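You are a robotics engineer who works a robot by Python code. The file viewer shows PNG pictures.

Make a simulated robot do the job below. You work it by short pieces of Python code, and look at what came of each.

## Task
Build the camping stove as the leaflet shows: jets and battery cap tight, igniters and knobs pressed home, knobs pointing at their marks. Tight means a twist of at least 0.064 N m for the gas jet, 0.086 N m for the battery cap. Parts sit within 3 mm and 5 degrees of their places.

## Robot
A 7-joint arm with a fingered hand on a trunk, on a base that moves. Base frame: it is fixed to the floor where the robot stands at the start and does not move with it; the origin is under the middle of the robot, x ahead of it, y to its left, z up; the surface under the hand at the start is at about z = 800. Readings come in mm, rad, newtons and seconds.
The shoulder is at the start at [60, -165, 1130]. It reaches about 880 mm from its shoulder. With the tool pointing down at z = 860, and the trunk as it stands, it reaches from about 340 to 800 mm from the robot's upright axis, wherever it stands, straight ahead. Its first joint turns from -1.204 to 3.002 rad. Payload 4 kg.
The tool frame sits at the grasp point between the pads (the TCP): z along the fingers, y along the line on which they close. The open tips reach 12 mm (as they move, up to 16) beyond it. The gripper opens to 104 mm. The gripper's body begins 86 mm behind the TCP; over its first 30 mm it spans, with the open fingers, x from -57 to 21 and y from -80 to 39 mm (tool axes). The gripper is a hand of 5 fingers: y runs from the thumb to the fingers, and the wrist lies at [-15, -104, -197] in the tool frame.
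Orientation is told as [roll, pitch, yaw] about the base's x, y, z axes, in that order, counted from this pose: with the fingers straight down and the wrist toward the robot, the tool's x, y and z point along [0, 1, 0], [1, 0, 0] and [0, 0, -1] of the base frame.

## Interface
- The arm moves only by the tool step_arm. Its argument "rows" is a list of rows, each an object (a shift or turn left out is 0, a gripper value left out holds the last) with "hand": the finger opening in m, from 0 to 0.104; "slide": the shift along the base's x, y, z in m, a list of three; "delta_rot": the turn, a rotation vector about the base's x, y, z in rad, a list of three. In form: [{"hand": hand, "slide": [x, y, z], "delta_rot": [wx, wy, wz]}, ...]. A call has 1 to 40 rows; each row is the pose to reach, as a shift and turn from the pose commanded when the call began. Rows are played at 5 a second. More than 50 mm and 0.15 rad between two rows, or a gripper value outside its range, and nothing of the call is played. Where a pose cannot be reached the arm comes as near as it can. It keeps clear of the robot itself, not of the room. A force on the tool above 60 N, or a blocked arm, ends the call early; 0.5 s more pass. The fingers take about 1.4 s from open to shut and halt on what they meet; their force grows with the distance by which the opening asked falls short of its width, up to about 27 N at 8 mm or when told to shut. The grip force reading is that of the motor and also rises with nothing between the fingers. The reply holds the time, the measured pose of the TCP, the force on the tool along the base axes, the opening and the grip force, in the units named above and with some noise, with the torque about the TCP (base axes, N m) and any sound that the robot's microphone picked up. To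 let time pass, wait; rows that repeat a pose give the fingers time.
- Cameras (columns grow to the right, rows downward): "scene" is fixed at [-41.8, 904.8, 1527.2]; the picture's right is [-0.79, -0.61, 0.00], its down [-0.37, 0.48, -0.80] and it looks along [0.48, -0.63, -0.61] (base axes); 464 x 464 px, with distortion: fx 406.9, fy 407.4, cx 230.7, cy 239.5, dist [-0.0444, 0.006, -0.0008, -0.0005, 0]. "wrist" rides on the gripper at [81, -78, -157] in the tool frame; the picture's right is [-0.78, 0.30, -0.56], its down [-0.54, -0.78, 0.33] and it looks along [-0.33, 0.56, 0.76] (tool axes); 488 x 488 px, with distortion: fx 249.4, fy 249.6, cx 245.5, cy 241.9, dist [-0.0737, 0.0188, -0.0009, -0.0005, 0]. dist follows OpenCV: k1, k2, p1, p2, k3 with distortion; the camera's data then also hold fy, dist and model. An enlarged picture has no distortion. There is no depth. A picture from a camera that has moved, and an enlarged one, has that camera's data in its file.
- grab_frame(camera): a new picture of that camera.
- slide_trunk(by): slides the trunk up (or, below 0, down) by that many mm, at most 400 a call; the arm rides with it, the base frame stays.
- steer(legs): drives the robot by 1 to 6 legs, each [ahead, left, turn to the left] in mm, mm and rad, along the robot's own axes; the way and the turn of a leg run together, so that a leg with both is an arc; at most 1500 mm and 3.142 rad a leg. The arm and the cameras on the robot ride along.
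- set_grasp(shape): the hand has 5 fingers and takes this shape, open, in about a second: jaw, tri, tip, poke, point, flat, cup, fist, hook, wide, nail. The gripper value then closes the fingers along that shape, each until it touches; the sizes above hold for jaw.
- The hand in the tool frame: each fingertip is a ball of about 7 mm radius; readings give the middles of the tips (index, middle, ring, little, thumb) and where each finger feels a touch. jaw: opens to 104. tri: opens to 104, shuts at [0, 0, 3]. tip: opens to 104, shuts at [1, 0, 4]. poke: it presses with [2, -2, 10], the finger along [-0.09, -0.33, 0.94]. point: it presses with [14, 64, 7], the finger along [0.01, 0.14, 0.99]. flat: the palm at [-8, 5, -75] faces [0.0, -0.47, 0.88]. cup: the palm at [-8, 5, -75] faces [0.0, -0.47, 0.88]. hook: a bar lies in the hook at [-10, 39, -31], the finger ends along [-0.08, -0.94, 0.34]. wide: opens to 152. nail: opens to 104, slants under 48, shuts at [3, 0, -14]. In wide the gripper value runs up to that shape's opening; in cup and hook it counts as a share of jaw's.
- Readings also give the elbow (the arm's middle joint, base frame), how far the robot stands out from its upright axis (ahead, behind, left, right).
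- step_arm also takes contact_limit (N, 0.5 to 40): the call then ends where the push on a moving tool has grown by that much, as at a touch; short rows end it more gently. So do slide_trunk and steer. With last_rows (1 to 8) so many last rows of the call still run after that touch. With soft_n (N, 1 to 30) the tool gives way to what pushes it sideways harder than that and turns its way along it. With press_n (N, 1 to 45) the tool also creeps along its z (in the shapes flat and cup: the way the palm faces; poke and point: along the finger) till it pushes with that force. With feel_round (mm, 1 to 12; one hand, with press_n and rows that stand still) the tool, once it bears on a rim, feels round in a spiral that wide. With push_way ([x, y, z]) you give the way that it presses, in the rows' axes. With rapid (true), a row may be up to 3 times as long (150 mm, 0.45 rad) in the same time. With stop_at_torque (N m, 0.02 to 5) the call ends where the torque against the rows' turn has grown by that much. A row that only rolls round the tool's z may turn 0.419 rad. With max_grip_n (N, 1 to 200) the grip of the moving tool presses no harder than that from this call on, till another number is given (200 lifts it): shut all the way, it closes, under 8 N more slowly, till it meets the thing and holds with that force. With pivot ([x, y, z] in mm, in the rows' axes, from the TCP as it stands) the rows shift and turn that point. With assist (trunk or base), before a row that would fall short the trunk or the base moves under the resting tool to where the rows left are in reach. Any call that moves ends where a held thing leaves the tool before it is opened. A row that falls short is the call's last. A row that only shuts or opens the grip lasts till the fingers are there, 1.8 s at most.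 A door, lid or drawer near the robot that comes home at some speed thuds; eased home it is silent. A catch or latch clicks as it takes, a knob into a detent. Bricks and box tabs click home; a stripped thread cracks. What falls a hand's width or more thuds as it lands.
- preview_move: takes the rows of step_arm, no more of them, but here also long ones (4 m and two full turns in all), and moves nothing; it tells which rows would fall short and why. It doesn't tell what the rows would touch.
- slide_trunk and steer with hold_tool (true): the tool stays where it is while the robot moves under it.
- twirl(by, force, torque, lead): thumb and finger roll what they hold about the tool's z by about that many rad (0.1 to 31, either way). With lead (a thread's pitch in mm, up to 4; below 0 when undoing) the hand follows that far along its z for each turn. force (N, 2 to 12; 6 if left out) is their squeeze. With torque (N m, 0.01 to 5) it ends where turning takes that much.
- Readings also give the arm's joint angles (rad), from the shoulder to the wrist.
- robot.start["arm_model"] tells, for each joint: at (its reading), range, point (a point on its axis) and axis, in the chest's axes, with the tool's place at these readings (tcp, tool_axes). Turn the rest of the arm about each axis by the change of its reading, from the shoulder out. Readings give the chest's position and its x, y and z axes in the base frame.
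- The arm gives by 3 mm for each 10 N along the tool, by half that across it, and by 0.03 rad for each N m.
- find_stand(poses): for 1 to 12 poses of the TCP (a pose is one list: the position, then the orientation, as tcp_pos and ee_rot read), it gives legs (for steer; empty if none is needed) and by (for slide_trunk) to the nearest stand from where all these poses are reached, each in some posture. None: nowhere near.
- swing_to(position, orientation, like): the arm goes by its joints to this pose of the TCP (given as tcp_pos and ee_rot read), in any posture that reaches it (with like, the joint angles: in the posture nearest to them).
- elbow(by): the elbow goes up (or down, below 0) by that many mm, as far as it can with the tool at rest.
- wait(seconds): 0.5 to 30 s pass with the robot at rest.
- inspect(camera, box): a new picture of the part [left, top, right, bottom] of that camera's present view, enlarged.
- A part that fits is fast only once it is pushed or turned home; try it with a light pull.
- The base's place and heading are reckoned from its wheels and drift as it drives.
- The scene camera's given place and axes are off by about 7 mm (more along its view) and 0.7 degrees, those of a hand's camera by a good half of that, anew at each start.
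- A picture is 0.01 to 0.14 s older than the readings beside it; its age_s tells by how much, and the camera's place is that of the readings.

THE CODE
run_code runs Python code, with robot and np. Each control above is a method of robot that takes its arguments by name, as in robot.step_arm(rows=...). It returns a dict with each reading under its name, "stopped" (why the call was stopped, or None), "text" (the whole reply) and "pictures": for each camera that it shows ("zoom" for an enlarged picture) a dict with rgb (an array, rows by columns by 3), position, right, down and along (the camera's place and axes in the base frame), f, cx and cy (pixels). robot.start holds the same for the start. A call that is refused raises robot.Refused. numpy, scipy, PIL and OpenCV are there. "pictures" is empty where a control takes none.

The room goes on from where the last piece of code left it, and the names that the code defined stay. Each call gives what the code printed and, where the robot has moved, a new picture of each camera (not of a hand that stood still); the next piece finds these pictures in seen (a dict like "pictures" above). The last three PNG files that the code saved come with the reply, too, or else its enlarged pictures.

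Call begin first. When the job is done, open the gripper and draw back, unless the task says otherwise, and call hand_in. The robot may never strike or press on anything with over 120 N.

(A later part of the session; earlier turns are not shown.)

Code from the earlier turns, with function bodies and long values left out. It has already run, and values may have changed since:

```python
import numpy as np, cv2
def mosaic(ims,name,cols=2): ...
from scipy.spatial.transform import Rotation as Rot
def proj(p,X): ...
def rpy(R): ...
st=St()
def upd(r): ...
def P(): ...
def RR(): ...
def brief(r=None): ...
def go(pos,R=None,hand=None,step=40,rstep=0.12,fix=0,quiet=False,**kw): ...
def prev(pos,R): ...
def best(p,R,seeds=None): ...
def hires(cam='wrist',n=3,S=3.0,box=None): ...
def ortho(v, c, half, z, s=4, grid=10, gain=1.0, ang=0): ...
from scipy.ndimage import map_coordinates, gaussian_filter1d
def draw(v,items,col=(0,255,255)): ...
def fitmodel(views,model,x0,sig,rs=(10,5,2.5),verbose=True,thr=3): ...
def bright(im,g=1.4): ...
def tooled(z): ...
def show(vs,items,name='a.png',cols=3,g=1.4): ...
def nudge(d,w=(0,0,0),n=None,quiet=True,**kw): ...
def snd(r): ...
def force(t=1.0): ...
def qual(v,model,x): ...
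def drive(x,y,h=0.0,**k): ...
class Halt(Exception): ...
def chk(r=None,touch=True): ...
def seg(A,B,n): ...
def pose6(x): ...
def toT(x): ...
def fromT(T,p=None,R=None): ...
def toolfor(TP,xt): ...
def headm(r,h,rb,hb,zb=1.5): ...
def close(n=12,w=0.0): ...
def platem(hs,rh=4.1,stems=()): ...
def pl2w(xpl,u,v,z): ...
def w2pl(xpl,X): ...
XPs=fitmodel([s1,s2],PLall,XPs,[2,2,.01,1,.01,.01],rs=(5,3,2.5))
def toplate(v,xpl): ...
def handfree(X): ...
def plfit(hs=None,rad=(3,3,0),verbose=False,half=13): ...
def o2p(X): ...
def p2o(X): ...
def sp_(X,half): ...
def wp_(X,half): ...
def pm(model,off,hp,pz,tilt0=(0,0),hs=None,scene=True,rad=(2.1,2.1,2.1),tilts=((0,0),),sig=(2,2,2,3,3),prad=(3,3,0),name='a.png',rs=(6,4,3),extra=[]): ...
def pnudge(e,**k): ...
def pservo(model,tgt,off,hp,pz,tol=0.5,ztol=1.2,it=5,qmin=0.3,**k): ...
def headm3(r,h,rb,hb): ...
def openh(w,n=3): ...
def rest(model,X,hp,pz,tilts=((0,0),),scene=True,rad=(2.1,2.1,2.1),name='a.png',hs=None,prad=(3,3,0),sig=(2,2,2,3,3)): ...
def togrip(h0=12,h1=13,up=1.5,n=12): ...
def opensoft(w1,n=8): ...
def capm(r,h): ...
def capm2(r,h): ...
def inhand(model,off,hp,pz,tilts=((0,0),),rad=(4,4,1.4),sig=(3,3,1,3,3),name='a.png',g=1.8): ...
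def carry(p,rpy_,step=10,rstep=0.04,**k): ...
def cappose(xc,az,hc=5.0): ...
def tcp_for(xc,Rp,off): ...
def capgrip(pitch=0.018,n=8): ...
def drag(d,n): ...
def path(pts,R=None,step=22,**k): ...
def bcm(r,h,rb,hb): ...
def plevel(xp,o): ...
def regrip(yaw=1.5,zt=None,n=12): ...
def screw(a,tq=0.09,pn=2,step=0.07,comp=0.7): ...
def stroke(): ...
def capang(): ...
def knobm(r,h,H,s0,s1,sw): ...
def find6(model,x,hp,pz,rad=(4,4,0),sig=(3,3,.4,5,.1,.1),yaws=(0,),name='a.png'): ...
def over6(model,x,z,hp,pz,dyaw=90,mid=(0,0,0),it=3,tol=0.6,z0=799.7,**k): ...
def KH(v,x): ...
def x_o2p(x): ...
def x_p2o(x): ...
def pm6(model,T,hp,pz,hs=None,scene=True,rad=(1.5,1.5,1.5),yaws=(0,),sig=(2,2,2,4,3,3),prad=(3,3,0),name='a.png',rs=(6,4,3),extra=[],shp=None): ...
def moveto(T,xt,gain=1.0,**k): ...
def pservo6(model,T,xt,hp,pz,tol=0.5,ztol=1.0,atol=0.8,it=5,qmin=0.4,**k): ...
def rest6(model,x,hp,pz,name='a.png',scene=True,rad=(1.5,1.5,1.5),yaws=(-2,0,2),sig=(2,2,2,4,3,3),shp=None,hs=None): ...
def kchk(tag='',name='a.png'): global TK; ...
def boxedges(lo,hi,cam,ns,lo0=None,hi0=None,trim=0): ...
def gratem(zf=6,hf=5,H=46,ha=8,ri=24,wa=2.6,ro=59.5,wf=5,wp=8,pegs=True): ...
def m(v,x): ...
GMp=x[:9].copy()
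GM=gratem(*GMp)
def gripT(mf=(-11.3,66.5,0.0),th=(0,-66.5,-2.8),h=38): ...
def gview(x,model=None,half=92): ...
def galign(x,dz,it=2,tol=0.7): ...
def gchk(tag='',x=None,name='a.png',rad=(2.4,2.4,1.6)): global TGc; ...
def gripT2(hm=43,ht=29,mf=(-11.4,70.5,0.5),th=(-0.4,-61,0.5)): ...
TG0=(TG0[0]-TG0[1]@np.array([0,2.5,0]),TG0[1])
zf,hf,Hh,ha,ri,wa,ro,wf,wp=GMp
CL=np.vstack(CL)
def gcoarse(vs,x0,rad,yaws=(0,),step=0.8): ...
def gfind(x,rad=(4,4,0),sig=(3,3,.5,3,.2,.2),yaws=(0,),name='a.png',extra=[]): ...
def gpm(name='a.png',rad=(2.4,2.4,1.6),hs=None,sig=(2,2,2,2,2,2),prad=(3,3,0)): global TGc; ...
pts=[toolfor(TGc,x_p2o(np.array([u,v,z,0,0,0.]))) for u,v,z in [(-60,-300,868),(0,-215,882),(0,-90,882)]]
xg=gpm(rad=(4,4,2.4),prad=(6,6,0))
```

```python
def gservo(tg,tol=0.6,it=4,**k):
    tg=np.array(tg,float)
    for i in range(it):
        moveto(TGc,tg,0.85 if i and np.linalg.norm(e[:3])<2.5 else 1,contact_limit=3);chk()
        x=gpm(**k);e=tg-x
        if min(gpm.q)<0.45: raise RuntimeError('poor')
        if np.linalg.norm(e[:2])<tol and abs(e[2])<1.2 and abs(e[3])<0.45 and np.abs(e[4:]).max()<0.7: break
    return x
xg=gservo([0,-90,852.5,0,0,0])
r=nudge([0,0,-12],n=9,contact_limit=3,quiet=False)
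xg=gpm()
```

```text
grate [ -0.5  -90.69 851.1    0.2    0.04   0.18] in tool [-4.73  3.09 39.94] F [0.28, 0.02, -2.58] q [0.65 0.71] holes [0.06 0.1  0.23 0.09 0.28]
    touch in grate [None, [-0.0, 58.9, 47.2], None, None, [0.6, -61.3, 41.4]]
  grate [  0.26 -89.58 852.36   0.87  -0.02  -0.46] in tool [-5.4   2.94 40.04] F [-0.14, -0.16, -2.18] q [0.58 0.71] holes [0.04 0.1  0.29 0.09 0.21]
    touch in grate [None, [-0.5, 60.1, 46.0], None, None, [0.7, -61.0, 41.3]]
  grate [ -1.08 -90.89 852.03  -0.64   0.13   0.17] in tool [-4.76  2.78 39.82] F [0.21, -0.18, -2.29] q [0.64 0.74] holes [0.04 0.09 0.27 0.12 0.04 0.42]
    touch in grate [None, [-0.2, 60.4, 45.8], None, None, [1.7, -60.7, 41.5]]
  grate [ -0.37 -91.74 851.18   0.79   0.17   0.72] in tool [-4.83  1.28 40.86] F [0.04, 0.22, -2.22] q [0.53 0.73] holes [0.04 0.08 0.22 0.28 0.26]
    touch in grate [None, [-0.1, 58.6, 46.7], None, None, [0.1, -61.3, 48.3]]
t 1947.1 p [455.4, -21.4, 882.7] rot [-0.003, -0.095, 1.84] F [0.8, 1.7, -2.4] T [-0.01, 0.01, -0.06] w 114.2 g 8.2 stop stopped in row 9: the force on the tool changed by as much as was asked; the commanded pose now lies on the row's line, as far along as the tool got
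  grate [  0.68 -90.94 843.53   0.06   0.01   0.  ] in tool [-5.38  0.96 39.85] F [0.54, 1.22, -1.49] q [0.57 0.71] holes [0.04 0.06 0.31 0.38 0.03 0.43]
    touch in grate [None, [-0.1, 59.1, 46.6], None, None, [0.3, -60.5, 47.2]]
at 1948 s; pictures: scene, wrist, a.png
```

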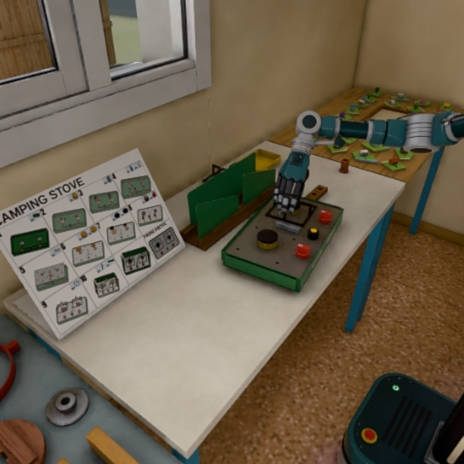

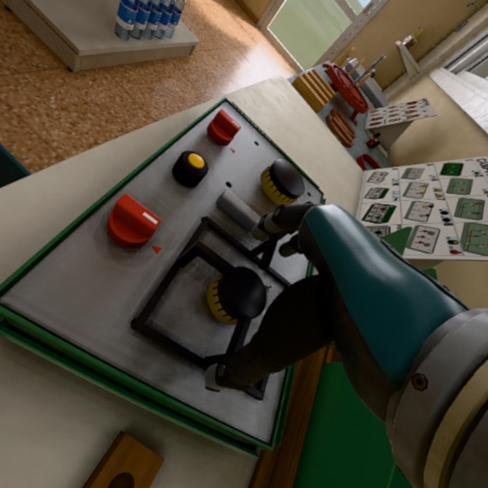

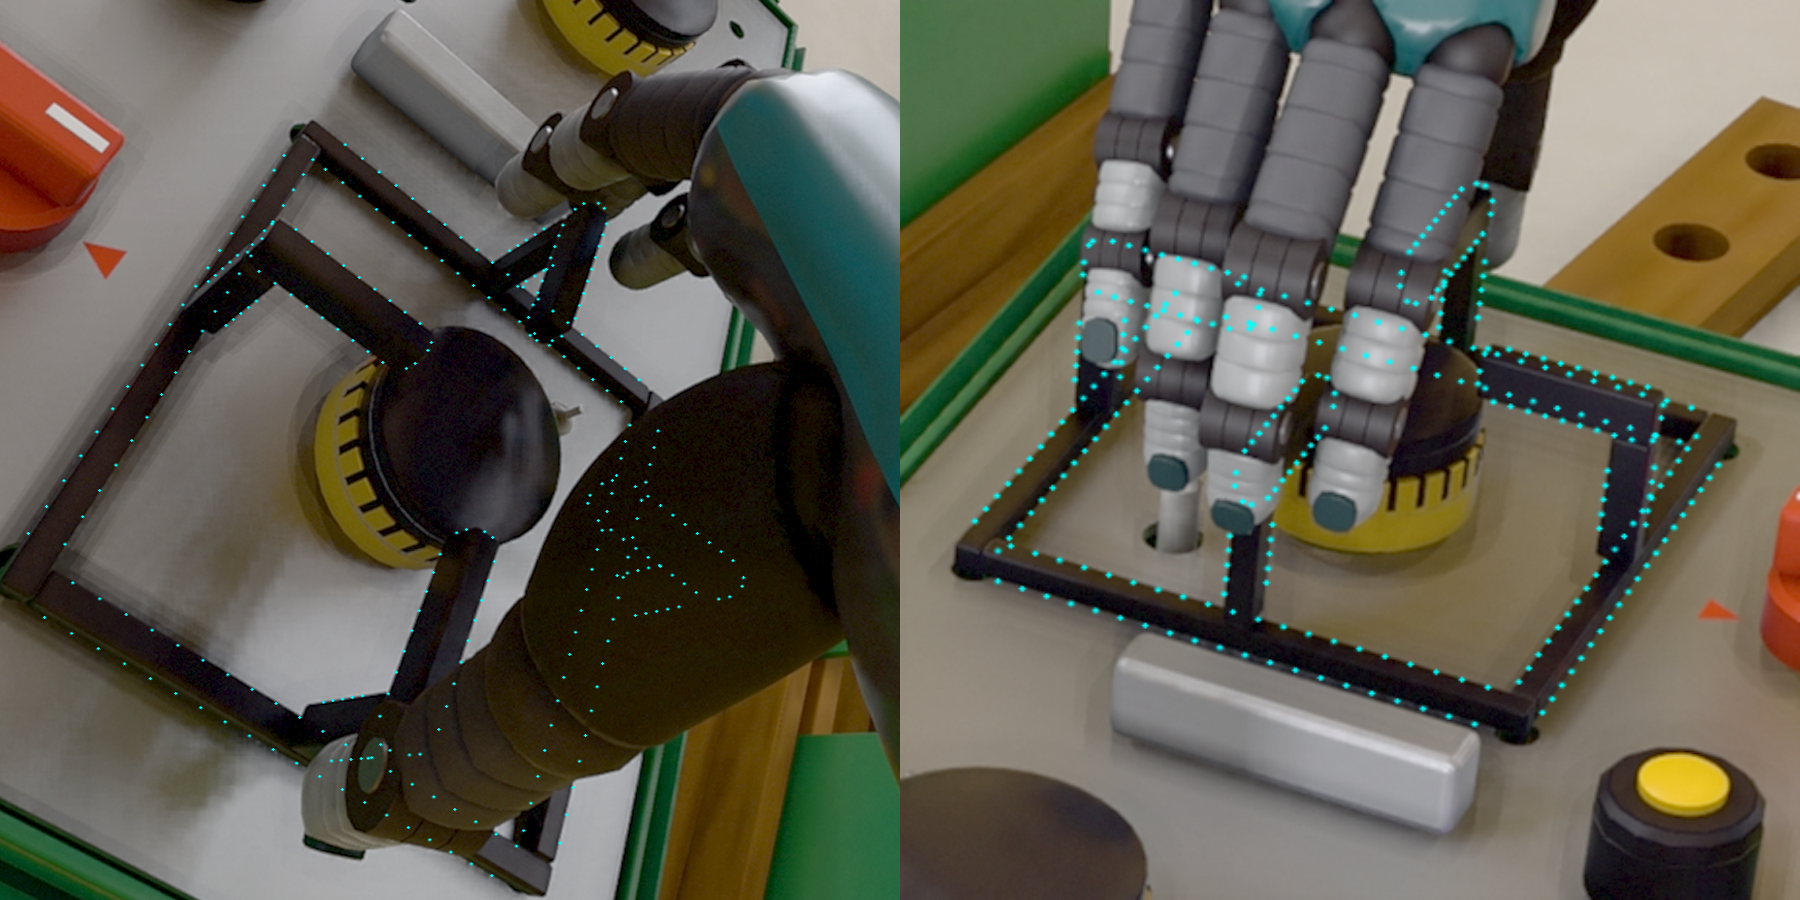

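```python
nudge([-0.4,0.6,-1.0],n=2);print(force(0.5))
r=upd(robot.step_arm(rows=[{'hand':w/1000} for w in np.linspace(106,142,9)]+[{'hand':0.142}]*2));snd(r);brief();print(r['fingertips'],r.get('touch'))
nudge([0,0,45],contact_limit=2.5);chk(touch=False)
def grest(x,name='a.png',hs=None):
    upd(robot.wait(seconds=0.5));plfit(hs);x=np.array(x,float)
    vs=[toplate(gview(x_p2o(x)),st.xpl),sp_(x[:3]+[0,0,18],88)]
    x=gcoarse(vs,x,(2.4,2.4,1.6));x=fitmodel(vs,GM,x,(2,2,2,2,2,2),rs=(7,5,3),verbose=False)
    print('  grate',x,'q',[round(float(qual(v,GM,x)),2) for v in vs],plfit.info)
    mosaic([draw(dict(v,rgb=bright(v['rgb'],1.8)),[GM(v,x)[0]]) for v in vs[:1]]+[cv2.resize(draw(dict(vs[1],rgb=bright(vs[1]['rgb'],1.8)),[GM(vs[1],x)[0]]),(900,900))],name,2);return x
go([520,-30,985],[0,0,0.9],quiet=True)
LHOLES=[(57,147),(-57,147),(57,33),(-57,33)]
XGR=grest(xg,hs=LHOLES)
```

```text
[ 0.54 -0.43 -1.52]
t 1952.0 p [455.0, -20.9, 882.6] rot [-0.004, -0.095, 1.836] F [0.7, 0.5, 0.0] T [0.03, 0.0, 0.0] w 142.5 g 0.1 stop None
[[6.7, 78.5, -9.4], [-10.5, 77.2, -9.1], [-27.6, 79.2, -12.7], [-45.3, 73.7, -34.2], [-0.8, -78.6, -10.3]] None
  grate [ -0.05 -89.67 843.57  -0.04  -0.02   0.12] q [0.8, 0.83] {(57, 147): np.float64(0.08), (57, 33): np.float64(0.09), (-57, 33): np.float64(0.16)}
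at 1957 s; pictures: scene, wrist, a.png
```

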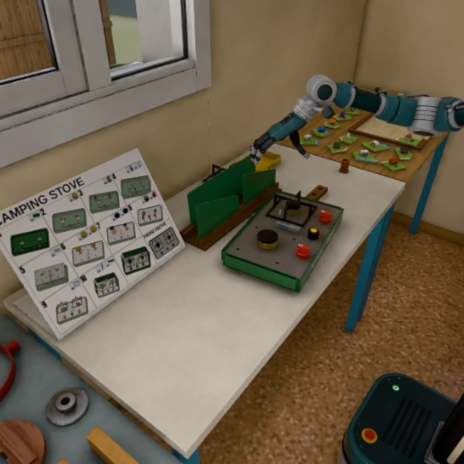

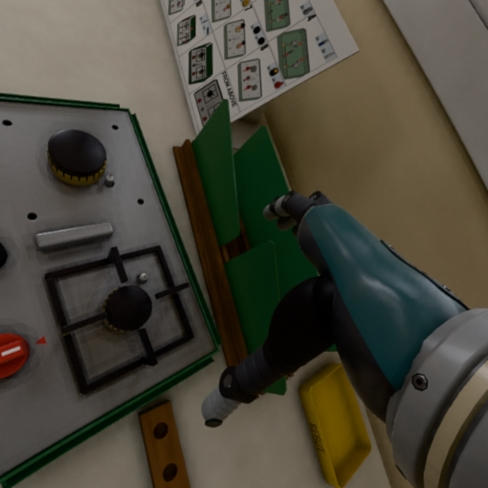

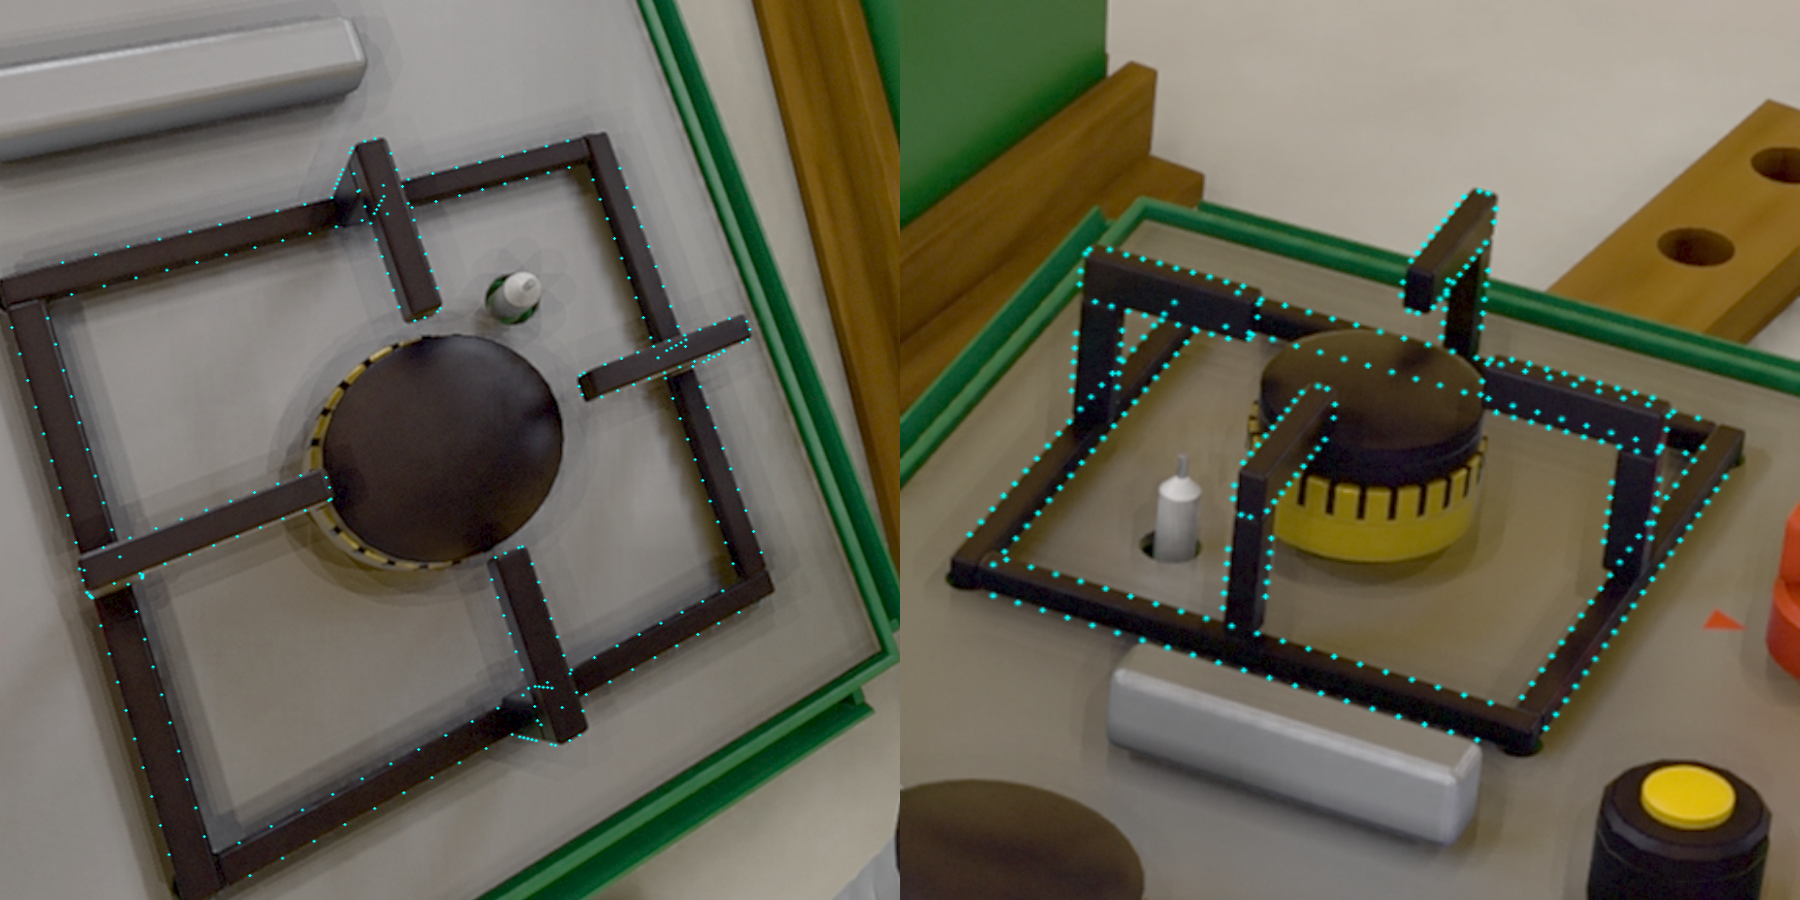

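```python
def mgR(X,R,base,cz=1251):
    return best(np.array(X,float)-[base[0]+2,base[1]-2,cz],R)[1]
p,R=toolfor(TG0,np.array([787,-118,800,1.5,0,0.]));print(p,rpy(R))
for base in [(150,-50),(180,0),(180,-50),(210,0),(210,-80),(180,-120)]:
    print(base,[[round(float(mgR(X,R,base,cz)),2) for X in [p,p+[0,0,170],[770,-290,870],[600,-300,840]]] for cz in (1251,1200)])
```

```text
[ 781.61 -121.79  835.94] [-0.01 -0.11  1.68]
(150, -50) [[0.58, 0.63, 0.46, 0.66], [0.72, 0.58, 0.49, 0.69]]
(180, 0) [[0.65, 0.64, 0.49, 0.7], [0.73, 0.58, 0.47, 0.62]]
(180, -50) [[0.61, 0.69, 0.59, 0.66], [0.79, 0.63, 0.56, 0.67]]
(210, 0) [[0.6, 0.69, 0.69, 0.68], [0.8, 0.63, 0.54, 0.6]]
(210, -80) [[0.53, 0.78, 0.65, 0.62], [0.89, 0.72, 0.68, 0.69]]
(180, -120) [[0.58, 0.76, 0.71, 0.53], [0.81, 0.7, 0.67, 0.73]]
at 1957 s; pictures: none, as the robot has not moved
```

```python
go([450,-60,1010],[0,-0.05,1.4],quiet=True)
drive(190,-60);print(st.r['elbow'])
go([770,-100,990],[0,-0.05,1.5],hand=136);print(st.r['elbow'],st.r['joint angles'])
upd(robot.wait(seconds=0.5));Hg=tooled(hires())
XG=gfind(np.array([790,-115,799.9,1.5,0,0.]),rad=(16,16,0),yaws=(-4,-2,0,2,4),name='b.png');print(XG,gfind.q)
mosaic([bright(Hg['rgb'])[::2,::2],ortho(Hg,(760,-200),(130,130),822,s=3,grid=20,gain=1.5)],'a.png',2)
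```

```text
base [186.7, -56.1, -0.001] None [750.7, -115.3, 1007.3]
[492.0, -411.2, 1114.6]
t 1962.6 p [770.0, -97.6, 987.6] rot [-0.002, -0.05, 1.499] F [0.6, 0.0, 0.6] T [-0.01, -0.02, 0.0] w 135.6 g 0.2 stop None
[513.4, -380.9, 1109.7] [1.038, 0.539, -0.895, 1.407, 1.56, -1.363, -0.846]
[785.23 -98.9  798.75   2.47   0.05  -0.02] 0.8782894736842105
at 1964 s; pictures: scene, wrist, b.png, a.png
```

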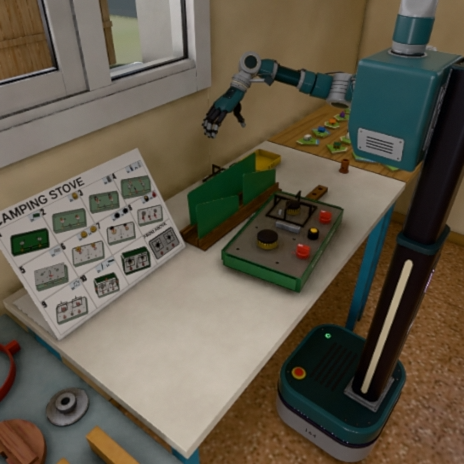

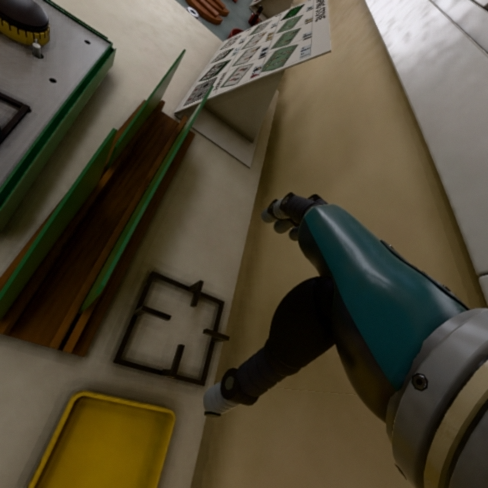

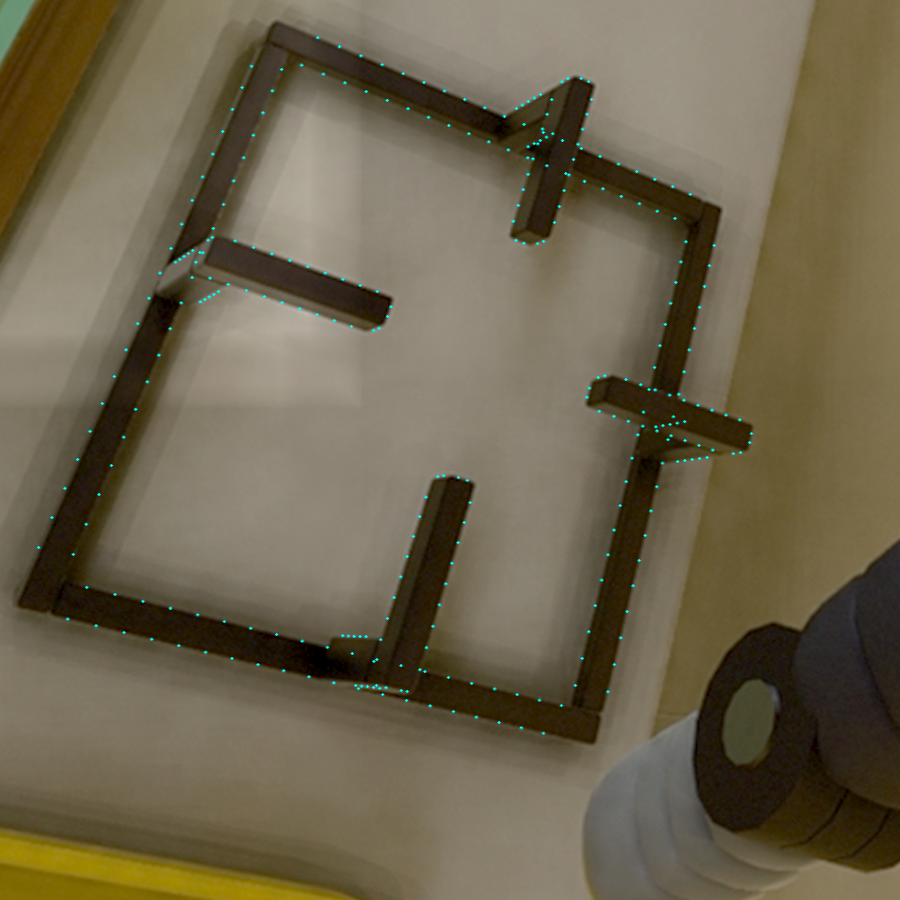

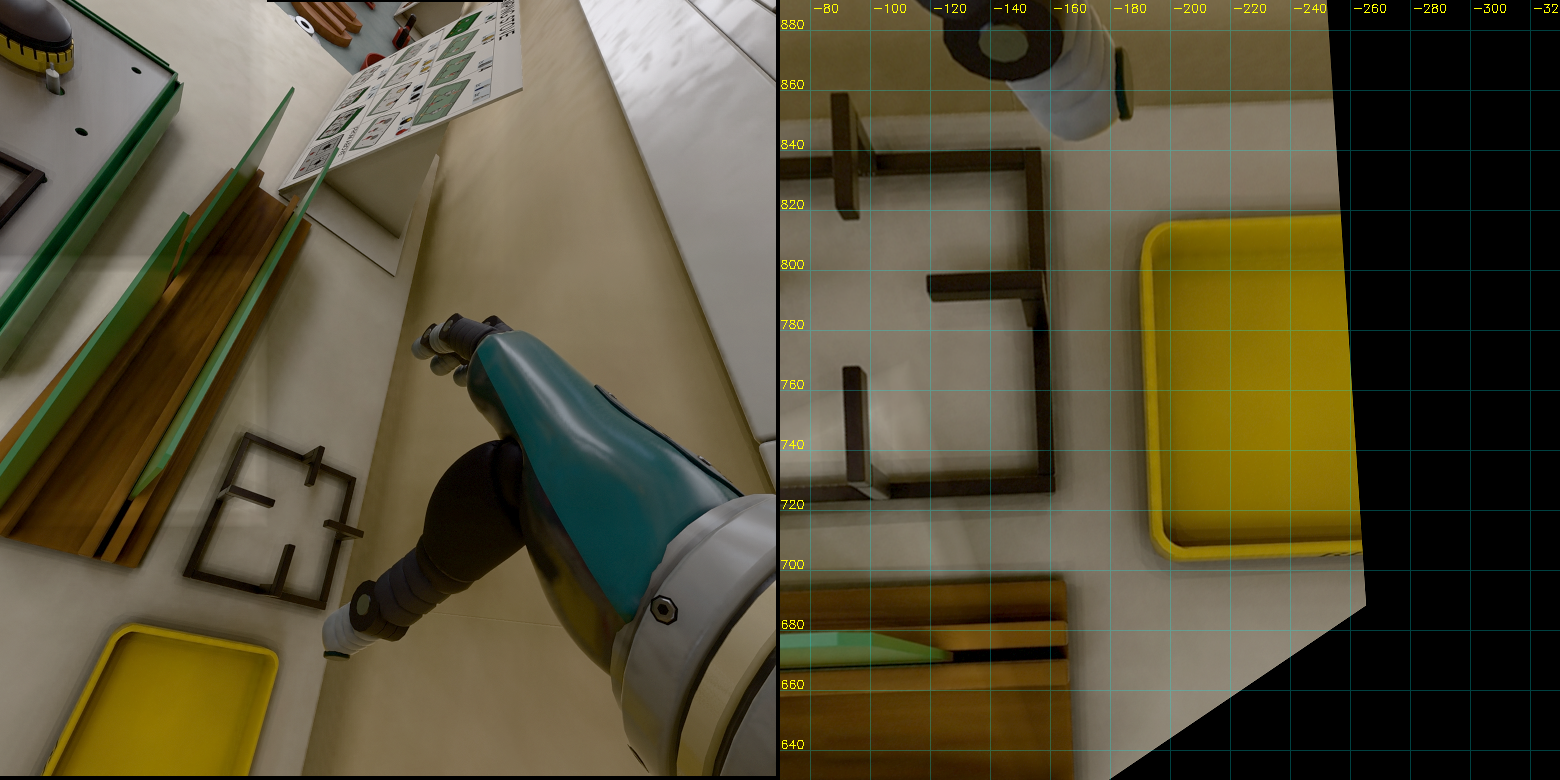

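```python
p,R=toolfor(TG0,XG*[1,1,0,1,0,0]+[0,0,799.9,0,0,0])
go(p+[0,0,45],R,hand=132,step=20,contact_limit=4);chk(touch=False);print(st.r['elbow'],st.r['joint angles'])
XG=gfind(np.r_[XG[:2],799.9,XG[3],0,0],rad=(6,6,0));print(XG,gfind.q)
XG=galign(XG,16,1);XG=galign(XG,-0.5,3)
T=toT(XG);print([np.round(T[1].T@(np.array(t)-T[0]),1).tolist() for t in st.r['fingertips']])
r=upd(robot.step_arm(rows=[{'hand':w/1000} for w in (128,124,120,116,112,108,104,100,100,100,100,100)],max_grip_n=8));snd(r);brief();print(r['touch'],r['fingertips']);chk()
xg=gchk('closed',XG+[0,2,0,0,0,0],rad=(5,5,0))
nudge([0,0,9],n=3);chk();xg=gchk('up')
path([P()+[-10,25,0]],step=12);chk();xg=gchk('jog1')
```

```text
t 1968.5 p [779.2, -103.8, 882.0] rot [-0.014, -0.105, 1.7] F [-0.6, -0.6, -0.2] T [0.03, 0.04, 0.02] w 132.1 g 0.1 stop None
[507.3, -347.1, 1073.9] [0.934, 0.433, -0.894, 1.094, 1.616, -1.36, -1.321]
[ 786.58 -100.15  799.47    2.44    0.07    0.01] 0.7861842105263158
  grate [ 785.73 -100.    800.2     2.42   -0.02   -0.06] q 0.76 e [-0.73 -0.56 -1.86] w [ 0. -0.  0.]
  grate [784.95 -99.83 801.4    2.41   0.01  -0.08] q 0.66 e [-1.02  1.38  1.33] w [ 0. -0.  0.]
  grate [783.81 -98.39 799.91   2.41  -0.05  -0.07] q 0.61 e [ 0.44 -0.63  0.55] w [ 0. -0.  0.]
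  grate [784.6  -99.47 799.69   2.48  -0.11  -0.11] q 0.62 e [ 0.01  0.21 -1.17] w [-0.01  0.   -0.01]
[[-17.3, 66.0, 51.1], [-1.5, 69.1, 49.2], [14.7, 70.8, 54.4], [30.7, 65.4, 72.3], [0.1, -77.7, 35.0]]
t 1979.9 p [779.6, -103.8, 836.8] rot [-0.013, -0.107, 1.704] F [-0.3, -1.2, 2.3] T [-0.07, -0.04, 0.01] w 118.4 g 7.5 stop None
[None, [-10.8, 64.8, -1.9], None, None, [-1.0, -55.8, -3.7]] [[5.8, 61.7, -0.4], [-10.7, 69.1, -1.9], [-27.1, 62.4, -2.3], [-42.3, 60.3, -20.6], [-0.2, -61.6, 0.2]]
closed [784.72 -97.81 799.35   2.23  -0.11  -0.15] q 0.66 in tool [-5.38  1.23 37.87] F [-0.23, -1.91, 2.68] w 118.4 8.2
    touch in grate [None, [-0.2, 59.0, 46.0], None, None, [0.5, -62.2, 35.2]]
up [784.58 -96.83 808.69   2.54   0.31   0.17] q 0.63 in tool [-5.17  2.14 39.04] F [0.53, 0.12, -2.45] w 118.3 8.0
    touch in grate [None, [-0.9, 59.5, 47.9], None, None, [1.4, -61.3, 34.1]]
t 1983.0 p [769.7, -79.4, 846.0] rot [-0.011, -0.107, 1.704] F [-0.1, 0.0, -2.7] T [-0.04, 0.02, 0.01] w 117.7 g 8.3 stop None
   [None, [-11.4, 65.4, -1.7], None, None, [-0.6, -54.9, -4.1]]
jog1 [774.83 -73.35 807.08   2.34   0.05   0.11] q 0.62 in tool [-5.3   1.25 39.46] F [0.06, -0.2, -2.14] w 117.7 8.4
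    touch in grate [None, [-0.4, 59.1, 47.7], None, None, [0.7, -60.2, 36.6]]
at 1984 s; pictures: scene, wrist, a.png
```

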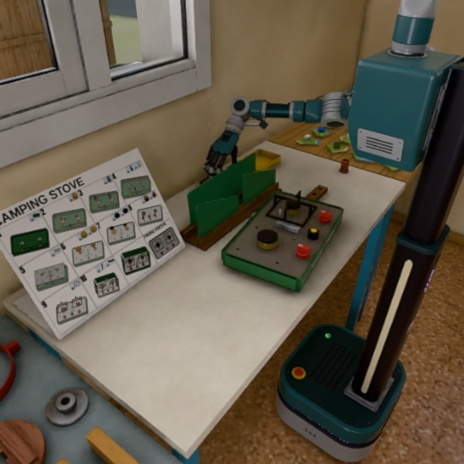

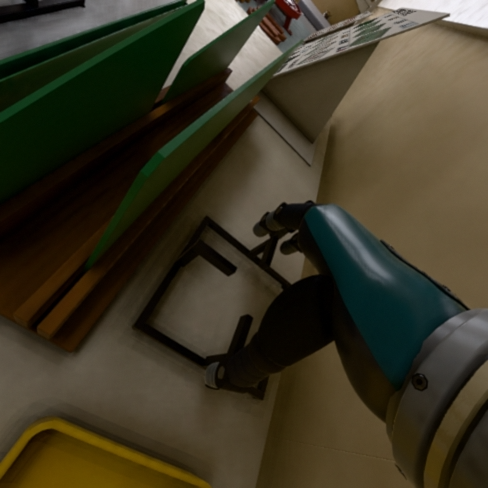

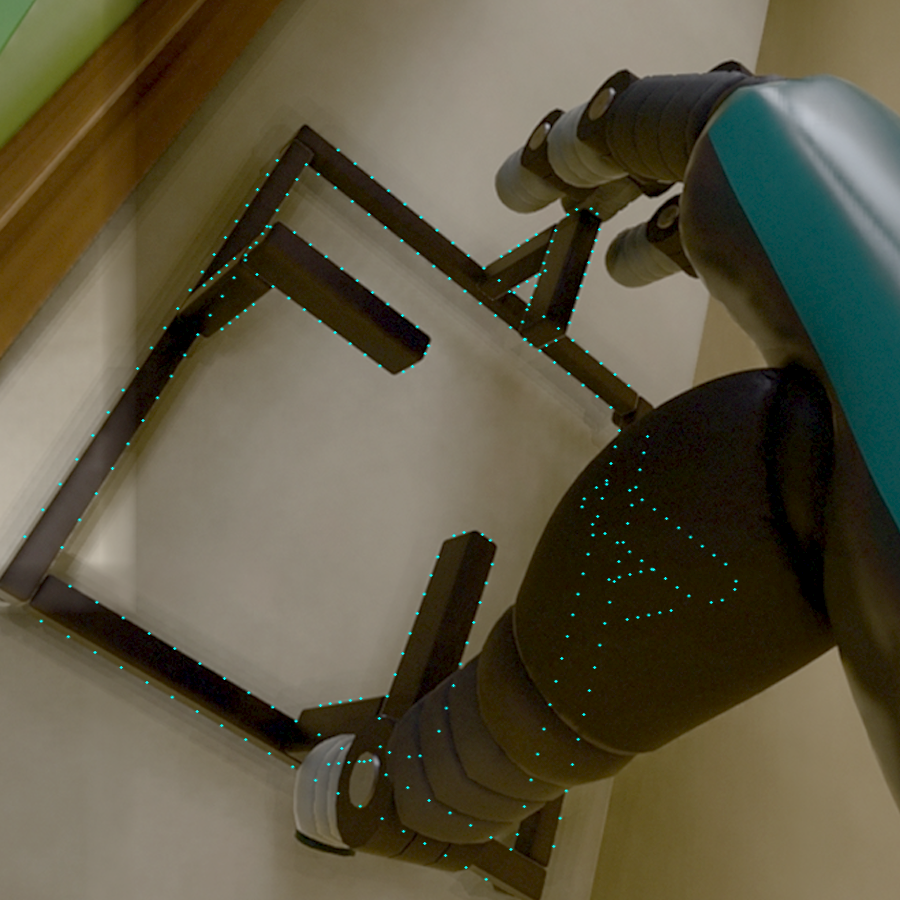

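```python
nudge([0,0,-10],n=7,contact_limit=3,quiet=False)
r=upd(robot.step_arm(rows=[{'hand':w/1000} for w in np.linspace(108,132,7)]+[{'hand':0.132}]*2));snd(r);brief()
TGhold=gripT2(40,26);TG0=(TGhold[0]-TGhold[1]@np.array([0,2.5,0]),TGhold[1])
XG=gfind(np.r_[xg[:2],799.9,xg[3],0,0],rad=(6,6,0));print(XG,gfind.q)
XG=galign(XG,0,3)
r=upd(robot.step_arm(rows=[{'hand':w/1000} for w in (128,124,120,116,112,108,104,100,100,100,100,100)],max_grip_n=8));snd(r);brief();print(r['touch'],r['fingertips']);chk()
xg=gchk('closed',XG+[0,2,0,0,0,0],rad=(5,5,0))
nudge([0,0,9],n=3);chk();xg=gchk('up')
path([P()+[0,-25,0]],step=12);chk();xg=gchk('jog1')
```

```text
t 1985.7 p [770.1, -79.2, 838.7] rot [-0.013, -0.107, 1.704] F [0.5, -0.4, -1.0] T [-0.06, -0.01, 0.04] w 117.7 g 8.4 stop stopped in row 7: the force on the tool changed by as much as was asked; the commanded pose now lies on the row's line, as far along as the tool got
t 1988.2 p [769.9, -79.1, 838.2] rot [-0.013, -0.109, 1.704] F [-0.6, 0.2, 0.1] T [0.0, 0.0, 0.0] w 131.6 g 0.1 stop None
[774.75 -72.96 799.89   2.45  -0.08  -0.13] 0.6710526315789473
  grate [774.23 -73.82 799.48   2.55  -0.07   0.04] q 0.57 e [0.84 0.33 0.93] w [-0.01  0.    0.  ]
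  grate [774.69 -71.92 800.36   2.42   0.03  -0.02] q 0.65 e [-0.05 -0.51 -0.7 ] w [ 0. -0.  0.]
t 1994.6 p [768.8, -76.1, 835.6] rot [-0.008, -0.102, 1.698] F [0.1, -0.2, 2.0] T [-0.03, -0.02, -0.06] w 116.6 g 8.1 stop None
[None, [-11.0, 65.1, -2.2], None, None, [-0.5, -55.0, -1.0]] [[4.9, 60.3, 1.7], [-11.5, 69.8, -0.5], [-27.8, 60.5, -1.1], [-42.8, 58.0, -20.2], [0.1, -61.5, -0.9]]
closed [773.6  -69.45 801.28   1.68   0.03  -0.1 ] q 0.64 in tool [-5.32  2.46 34.8 ] F [0.16, 0.56, 1.65] w 116.6 8.1
    touch in grate [None, [-0.8, 58.5, 42.8], None, None, [0.2, -60.9, 30.0]]
up [773.12 -69.45 807.61   2.6   -0.04  -0.25] q 0.65 in tool [-4.97  3.06 36.21] F [-0.32, 0.29, -1.88] w 115.7 8.2
    touch in grate [None, [-0.4, 58.8, 43.6], None, None, [0.5, -60.6, 49.8]]
t 1997.7 p [769.8, -101.9, 843.4] rot [-0.005, -0.102, 1.703] F [0.7, -0.8, -2.5] T [-0.02, 0.02, -0.02] w 115.7 g 8.5 stop None
   [None, [-9.5, 66.0, -0.9], None, None, [-0.4, -52.2, -20.0]]
jog1 [774.15 -94.39 807.76   2.59  -0.03  -0.28] q 0.65 in tool [-5.01  3.11 36.27] F [0.06, -0.1, -2.35] w 115.7 8.4
    touch in grate [None, [0.7, 59.2, 43.7], None, None, [0.3, -61.4, 50.7]]
at 1998 s; pictures: scene, wrist, a.png
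```

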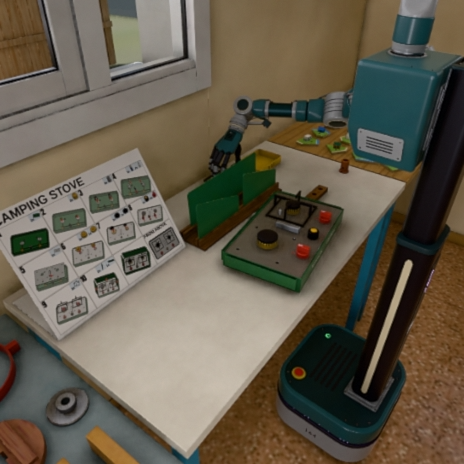

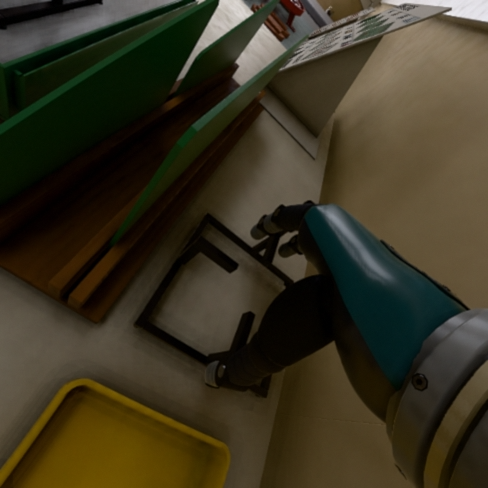

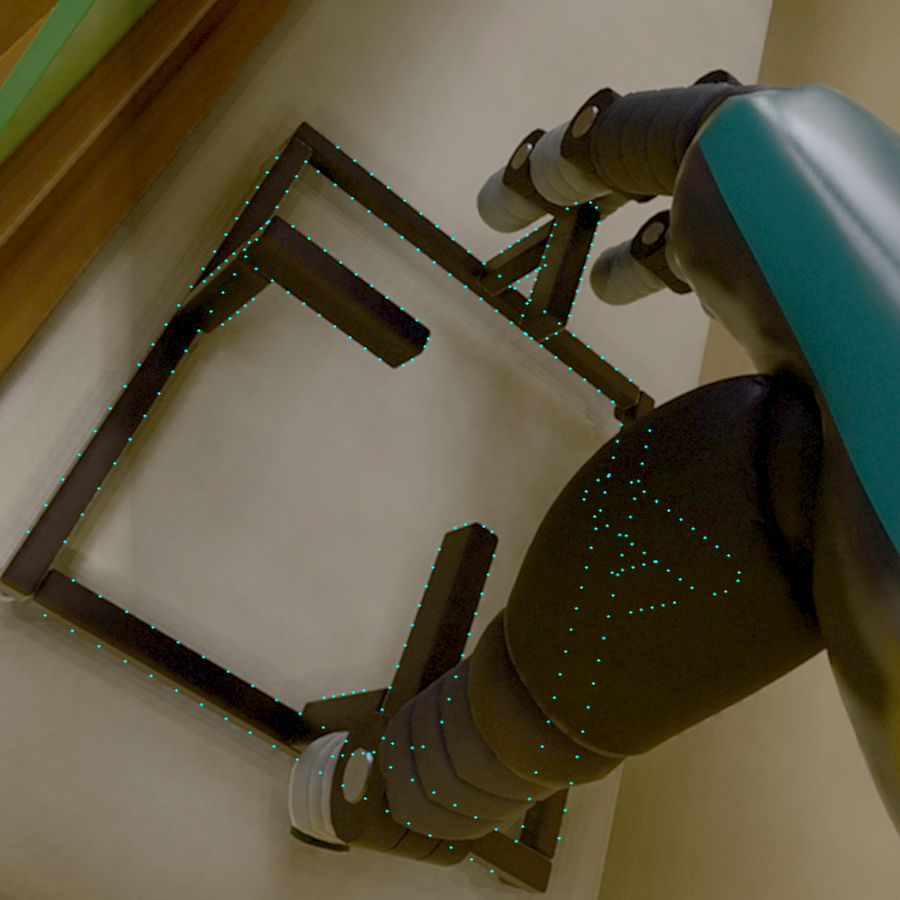

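```python
def gpath(L,step=22,**k):
    pts=[toolfor(TGc,np.array([a,b,z,yaw,0,0.])) for a,b,z,yaw in L]
    r=path([p for p,R in pts],pts[-1][1],step=step,**k);chk()
    if 'short' in r['text']: print([l for l in r['text'].split('\n') if 'short' in l]);raise Halt('short')
gpath([(772,-98,838,2.5),(768,-265,840,2.5)],contact_limit=6);xg=gchk('over tray')
gpath([(615,-275,838,2.5)],contact_limit=6);xg=gchk('open table');print(st.r['elbow'],st.r['joint angles'])
```

```text
t 2006.7 p [764.2, -272.7, 875.6] rot [-0.005, -0.102, 1.703] F [0.1, 0.5, -2.7] T [-0.06, -0.05, 0.0] w 114.1 g 8.0 stop None
   [None, [-11.2, 63.8, 0.2], None, None, [-0.5, -54.8, -8.1]]
over tray [ 768.4  -264.47  835.88    2.38    1.18    0.17] q 0.53 in tool [-5.39  3.87 40.35] F [0.06, 0.21, -2.46] w 113.9 8.3
    touch in grate [None, [-0.6, 58.2, 45.5], None, None, [0.2, -61.9, 43.8]]
t 2013.9 p [610.2, -280.4, 877.0] rot [-0.007, -0.082, 1.701] F [-0.4, -1.1, -2.5] T [0.0, -0.02, 0.0] w 115.4 g 7.7 stop None
   [None, [-9.4, 64.6, -0.2], None, None, [-1.6, -55.3, -7.2]]
open table [ 615.23 -274.62  837.98    2.63    0.23   -0.33] q 0.65 in tool [-5.25  1.82 39.14] F [-0.01, -0.3, -2.47] w 115.4 7.8
    touch in grate [None, [0.7, 58.4, 44.3], None, None, [0.9, -62.0, 41.4]]
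[340.8, -513.6, 1106.5] [0.494, 1.08, -0.716, 1.712, 1.833, -1.286, -1.396]
at 2014 s; pictures: scene, wrist, a.png
```

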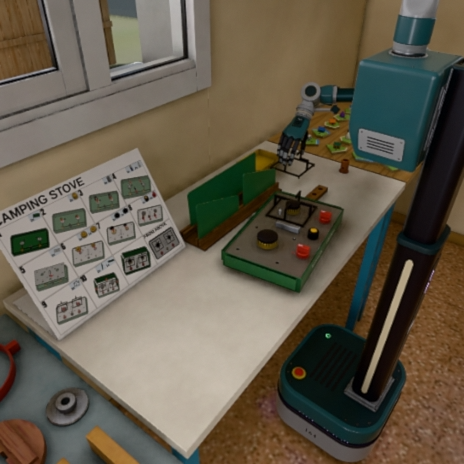

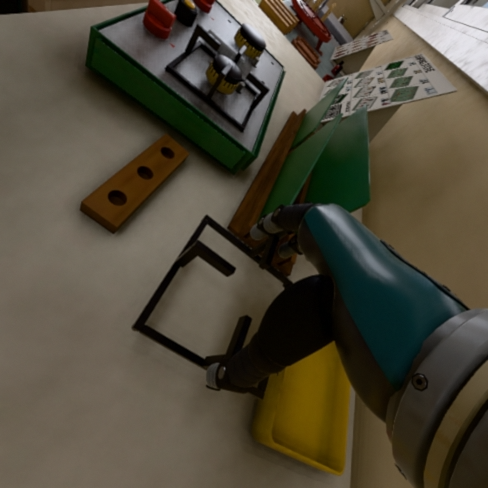

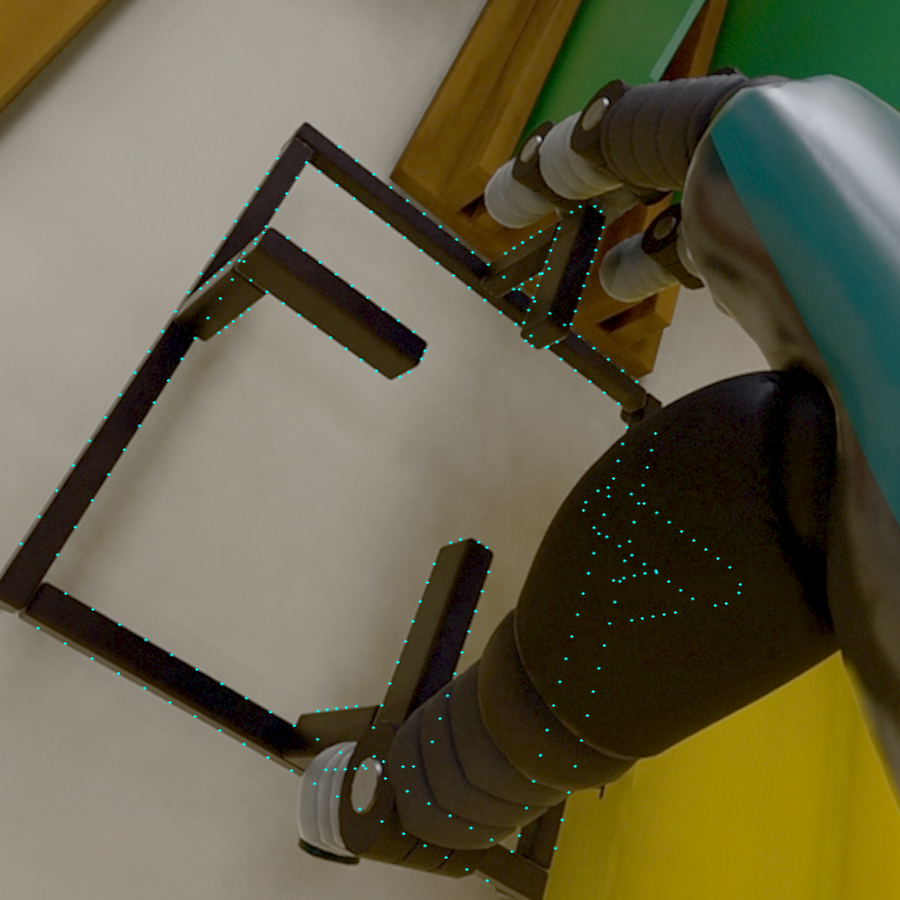

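```python
drive(-40,-50);chk();xg=gchk('driven')
gpath([(xg[0],xg[1],806,8.0)]);r=nudge([0,0,-9],n=7,contact_limit=3,quiet=False)
xg=gchk('down')
r=upd(robot.step_arm(rows=[{'hand':w/1000} for w in np.linspace(108,138,7)]+[{'hand':0.138}]*2));snd(r);brief()
nudge([0,0,55],contact_limit=3);chk(touch=False)
p0=P();drive(-110,40)
go(p0,RR(),quiet=True);print(st.r['elbow'],st.r['joint angles'])
XG=gfind(np.r_[xg[:2],799.9,xg[3],0,0],rad=(12,12,0),yaws=(-2,0,2));print(XG,gfind.q)
```

```text
base [-31.1, -49.7, 0.001] None [384.2, -274.7, 879.5]
driven [ 390.3  -268.92  839.12    2.23    0.27    0.72] q 0.68 in tool [-4.39  2.15 38.91] F [-0.26, 0.15, -2.84] w 115.4 8.0
    touch in grate [None, [0.0, 58.7, 44.0], None, None, [1.4, -60.5, 40.7]]
t 2017.6 p [387.2, -274.2, 845.4] rot [-0.014, -0.078, 1.798] F [0.4, -0.3, -2.8] T [-0.02, 0.03, 0.01] w 115.4 g 8.2 stop None
   [None, [-11.3, 63.8, -0.4], None, None, [-0.2, -54.6, -6.6]]
t 2019.6 p [389.1, -274.5, 838.4] rot [-0.015, -0.075, 1.801] F [-0.5, 0.5, 0.3] T [-0.06, 0.01, 0.04] w 115.5 g 7.9 stop stopped in row 7: the force on the tool changed by as much as was asked; the commanded pose now lies on the row's line, as far along as the tool got
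down [ 392.9  -267.78  799.79    7.99    0.01    0.01] q 0.59 in tool [-4.65  2.77 39.  ] F [-0.72, 0.08, -0.16] w 115.5 8.2
    touch in grate [None, [0.7, 58.3, 43.2], None, None, [0.8, -60.9, 40.4]]
t 2023.0 p [389.2, -274.5, 838.4] rot [-0.015, -0.075, 1.801] F [0.4, 0.0, -0.7] T [0.03, 0.03, 0.02] w 140.2 g 0.1 stop None
base [-103.7, 38.1, 0.002] None [318.0, -184.3, 891.9]
[102.9, -398.6, 1105.3] [0.719, 0.958, -0.696, 1.25, 1.824, -1.623, -1.707]
[ 394.37 -269.52  799.93    8.01    0.06   -0.08] 0.7960526315789473
at 2030 s; pictures: scene, wrist, a.png
```

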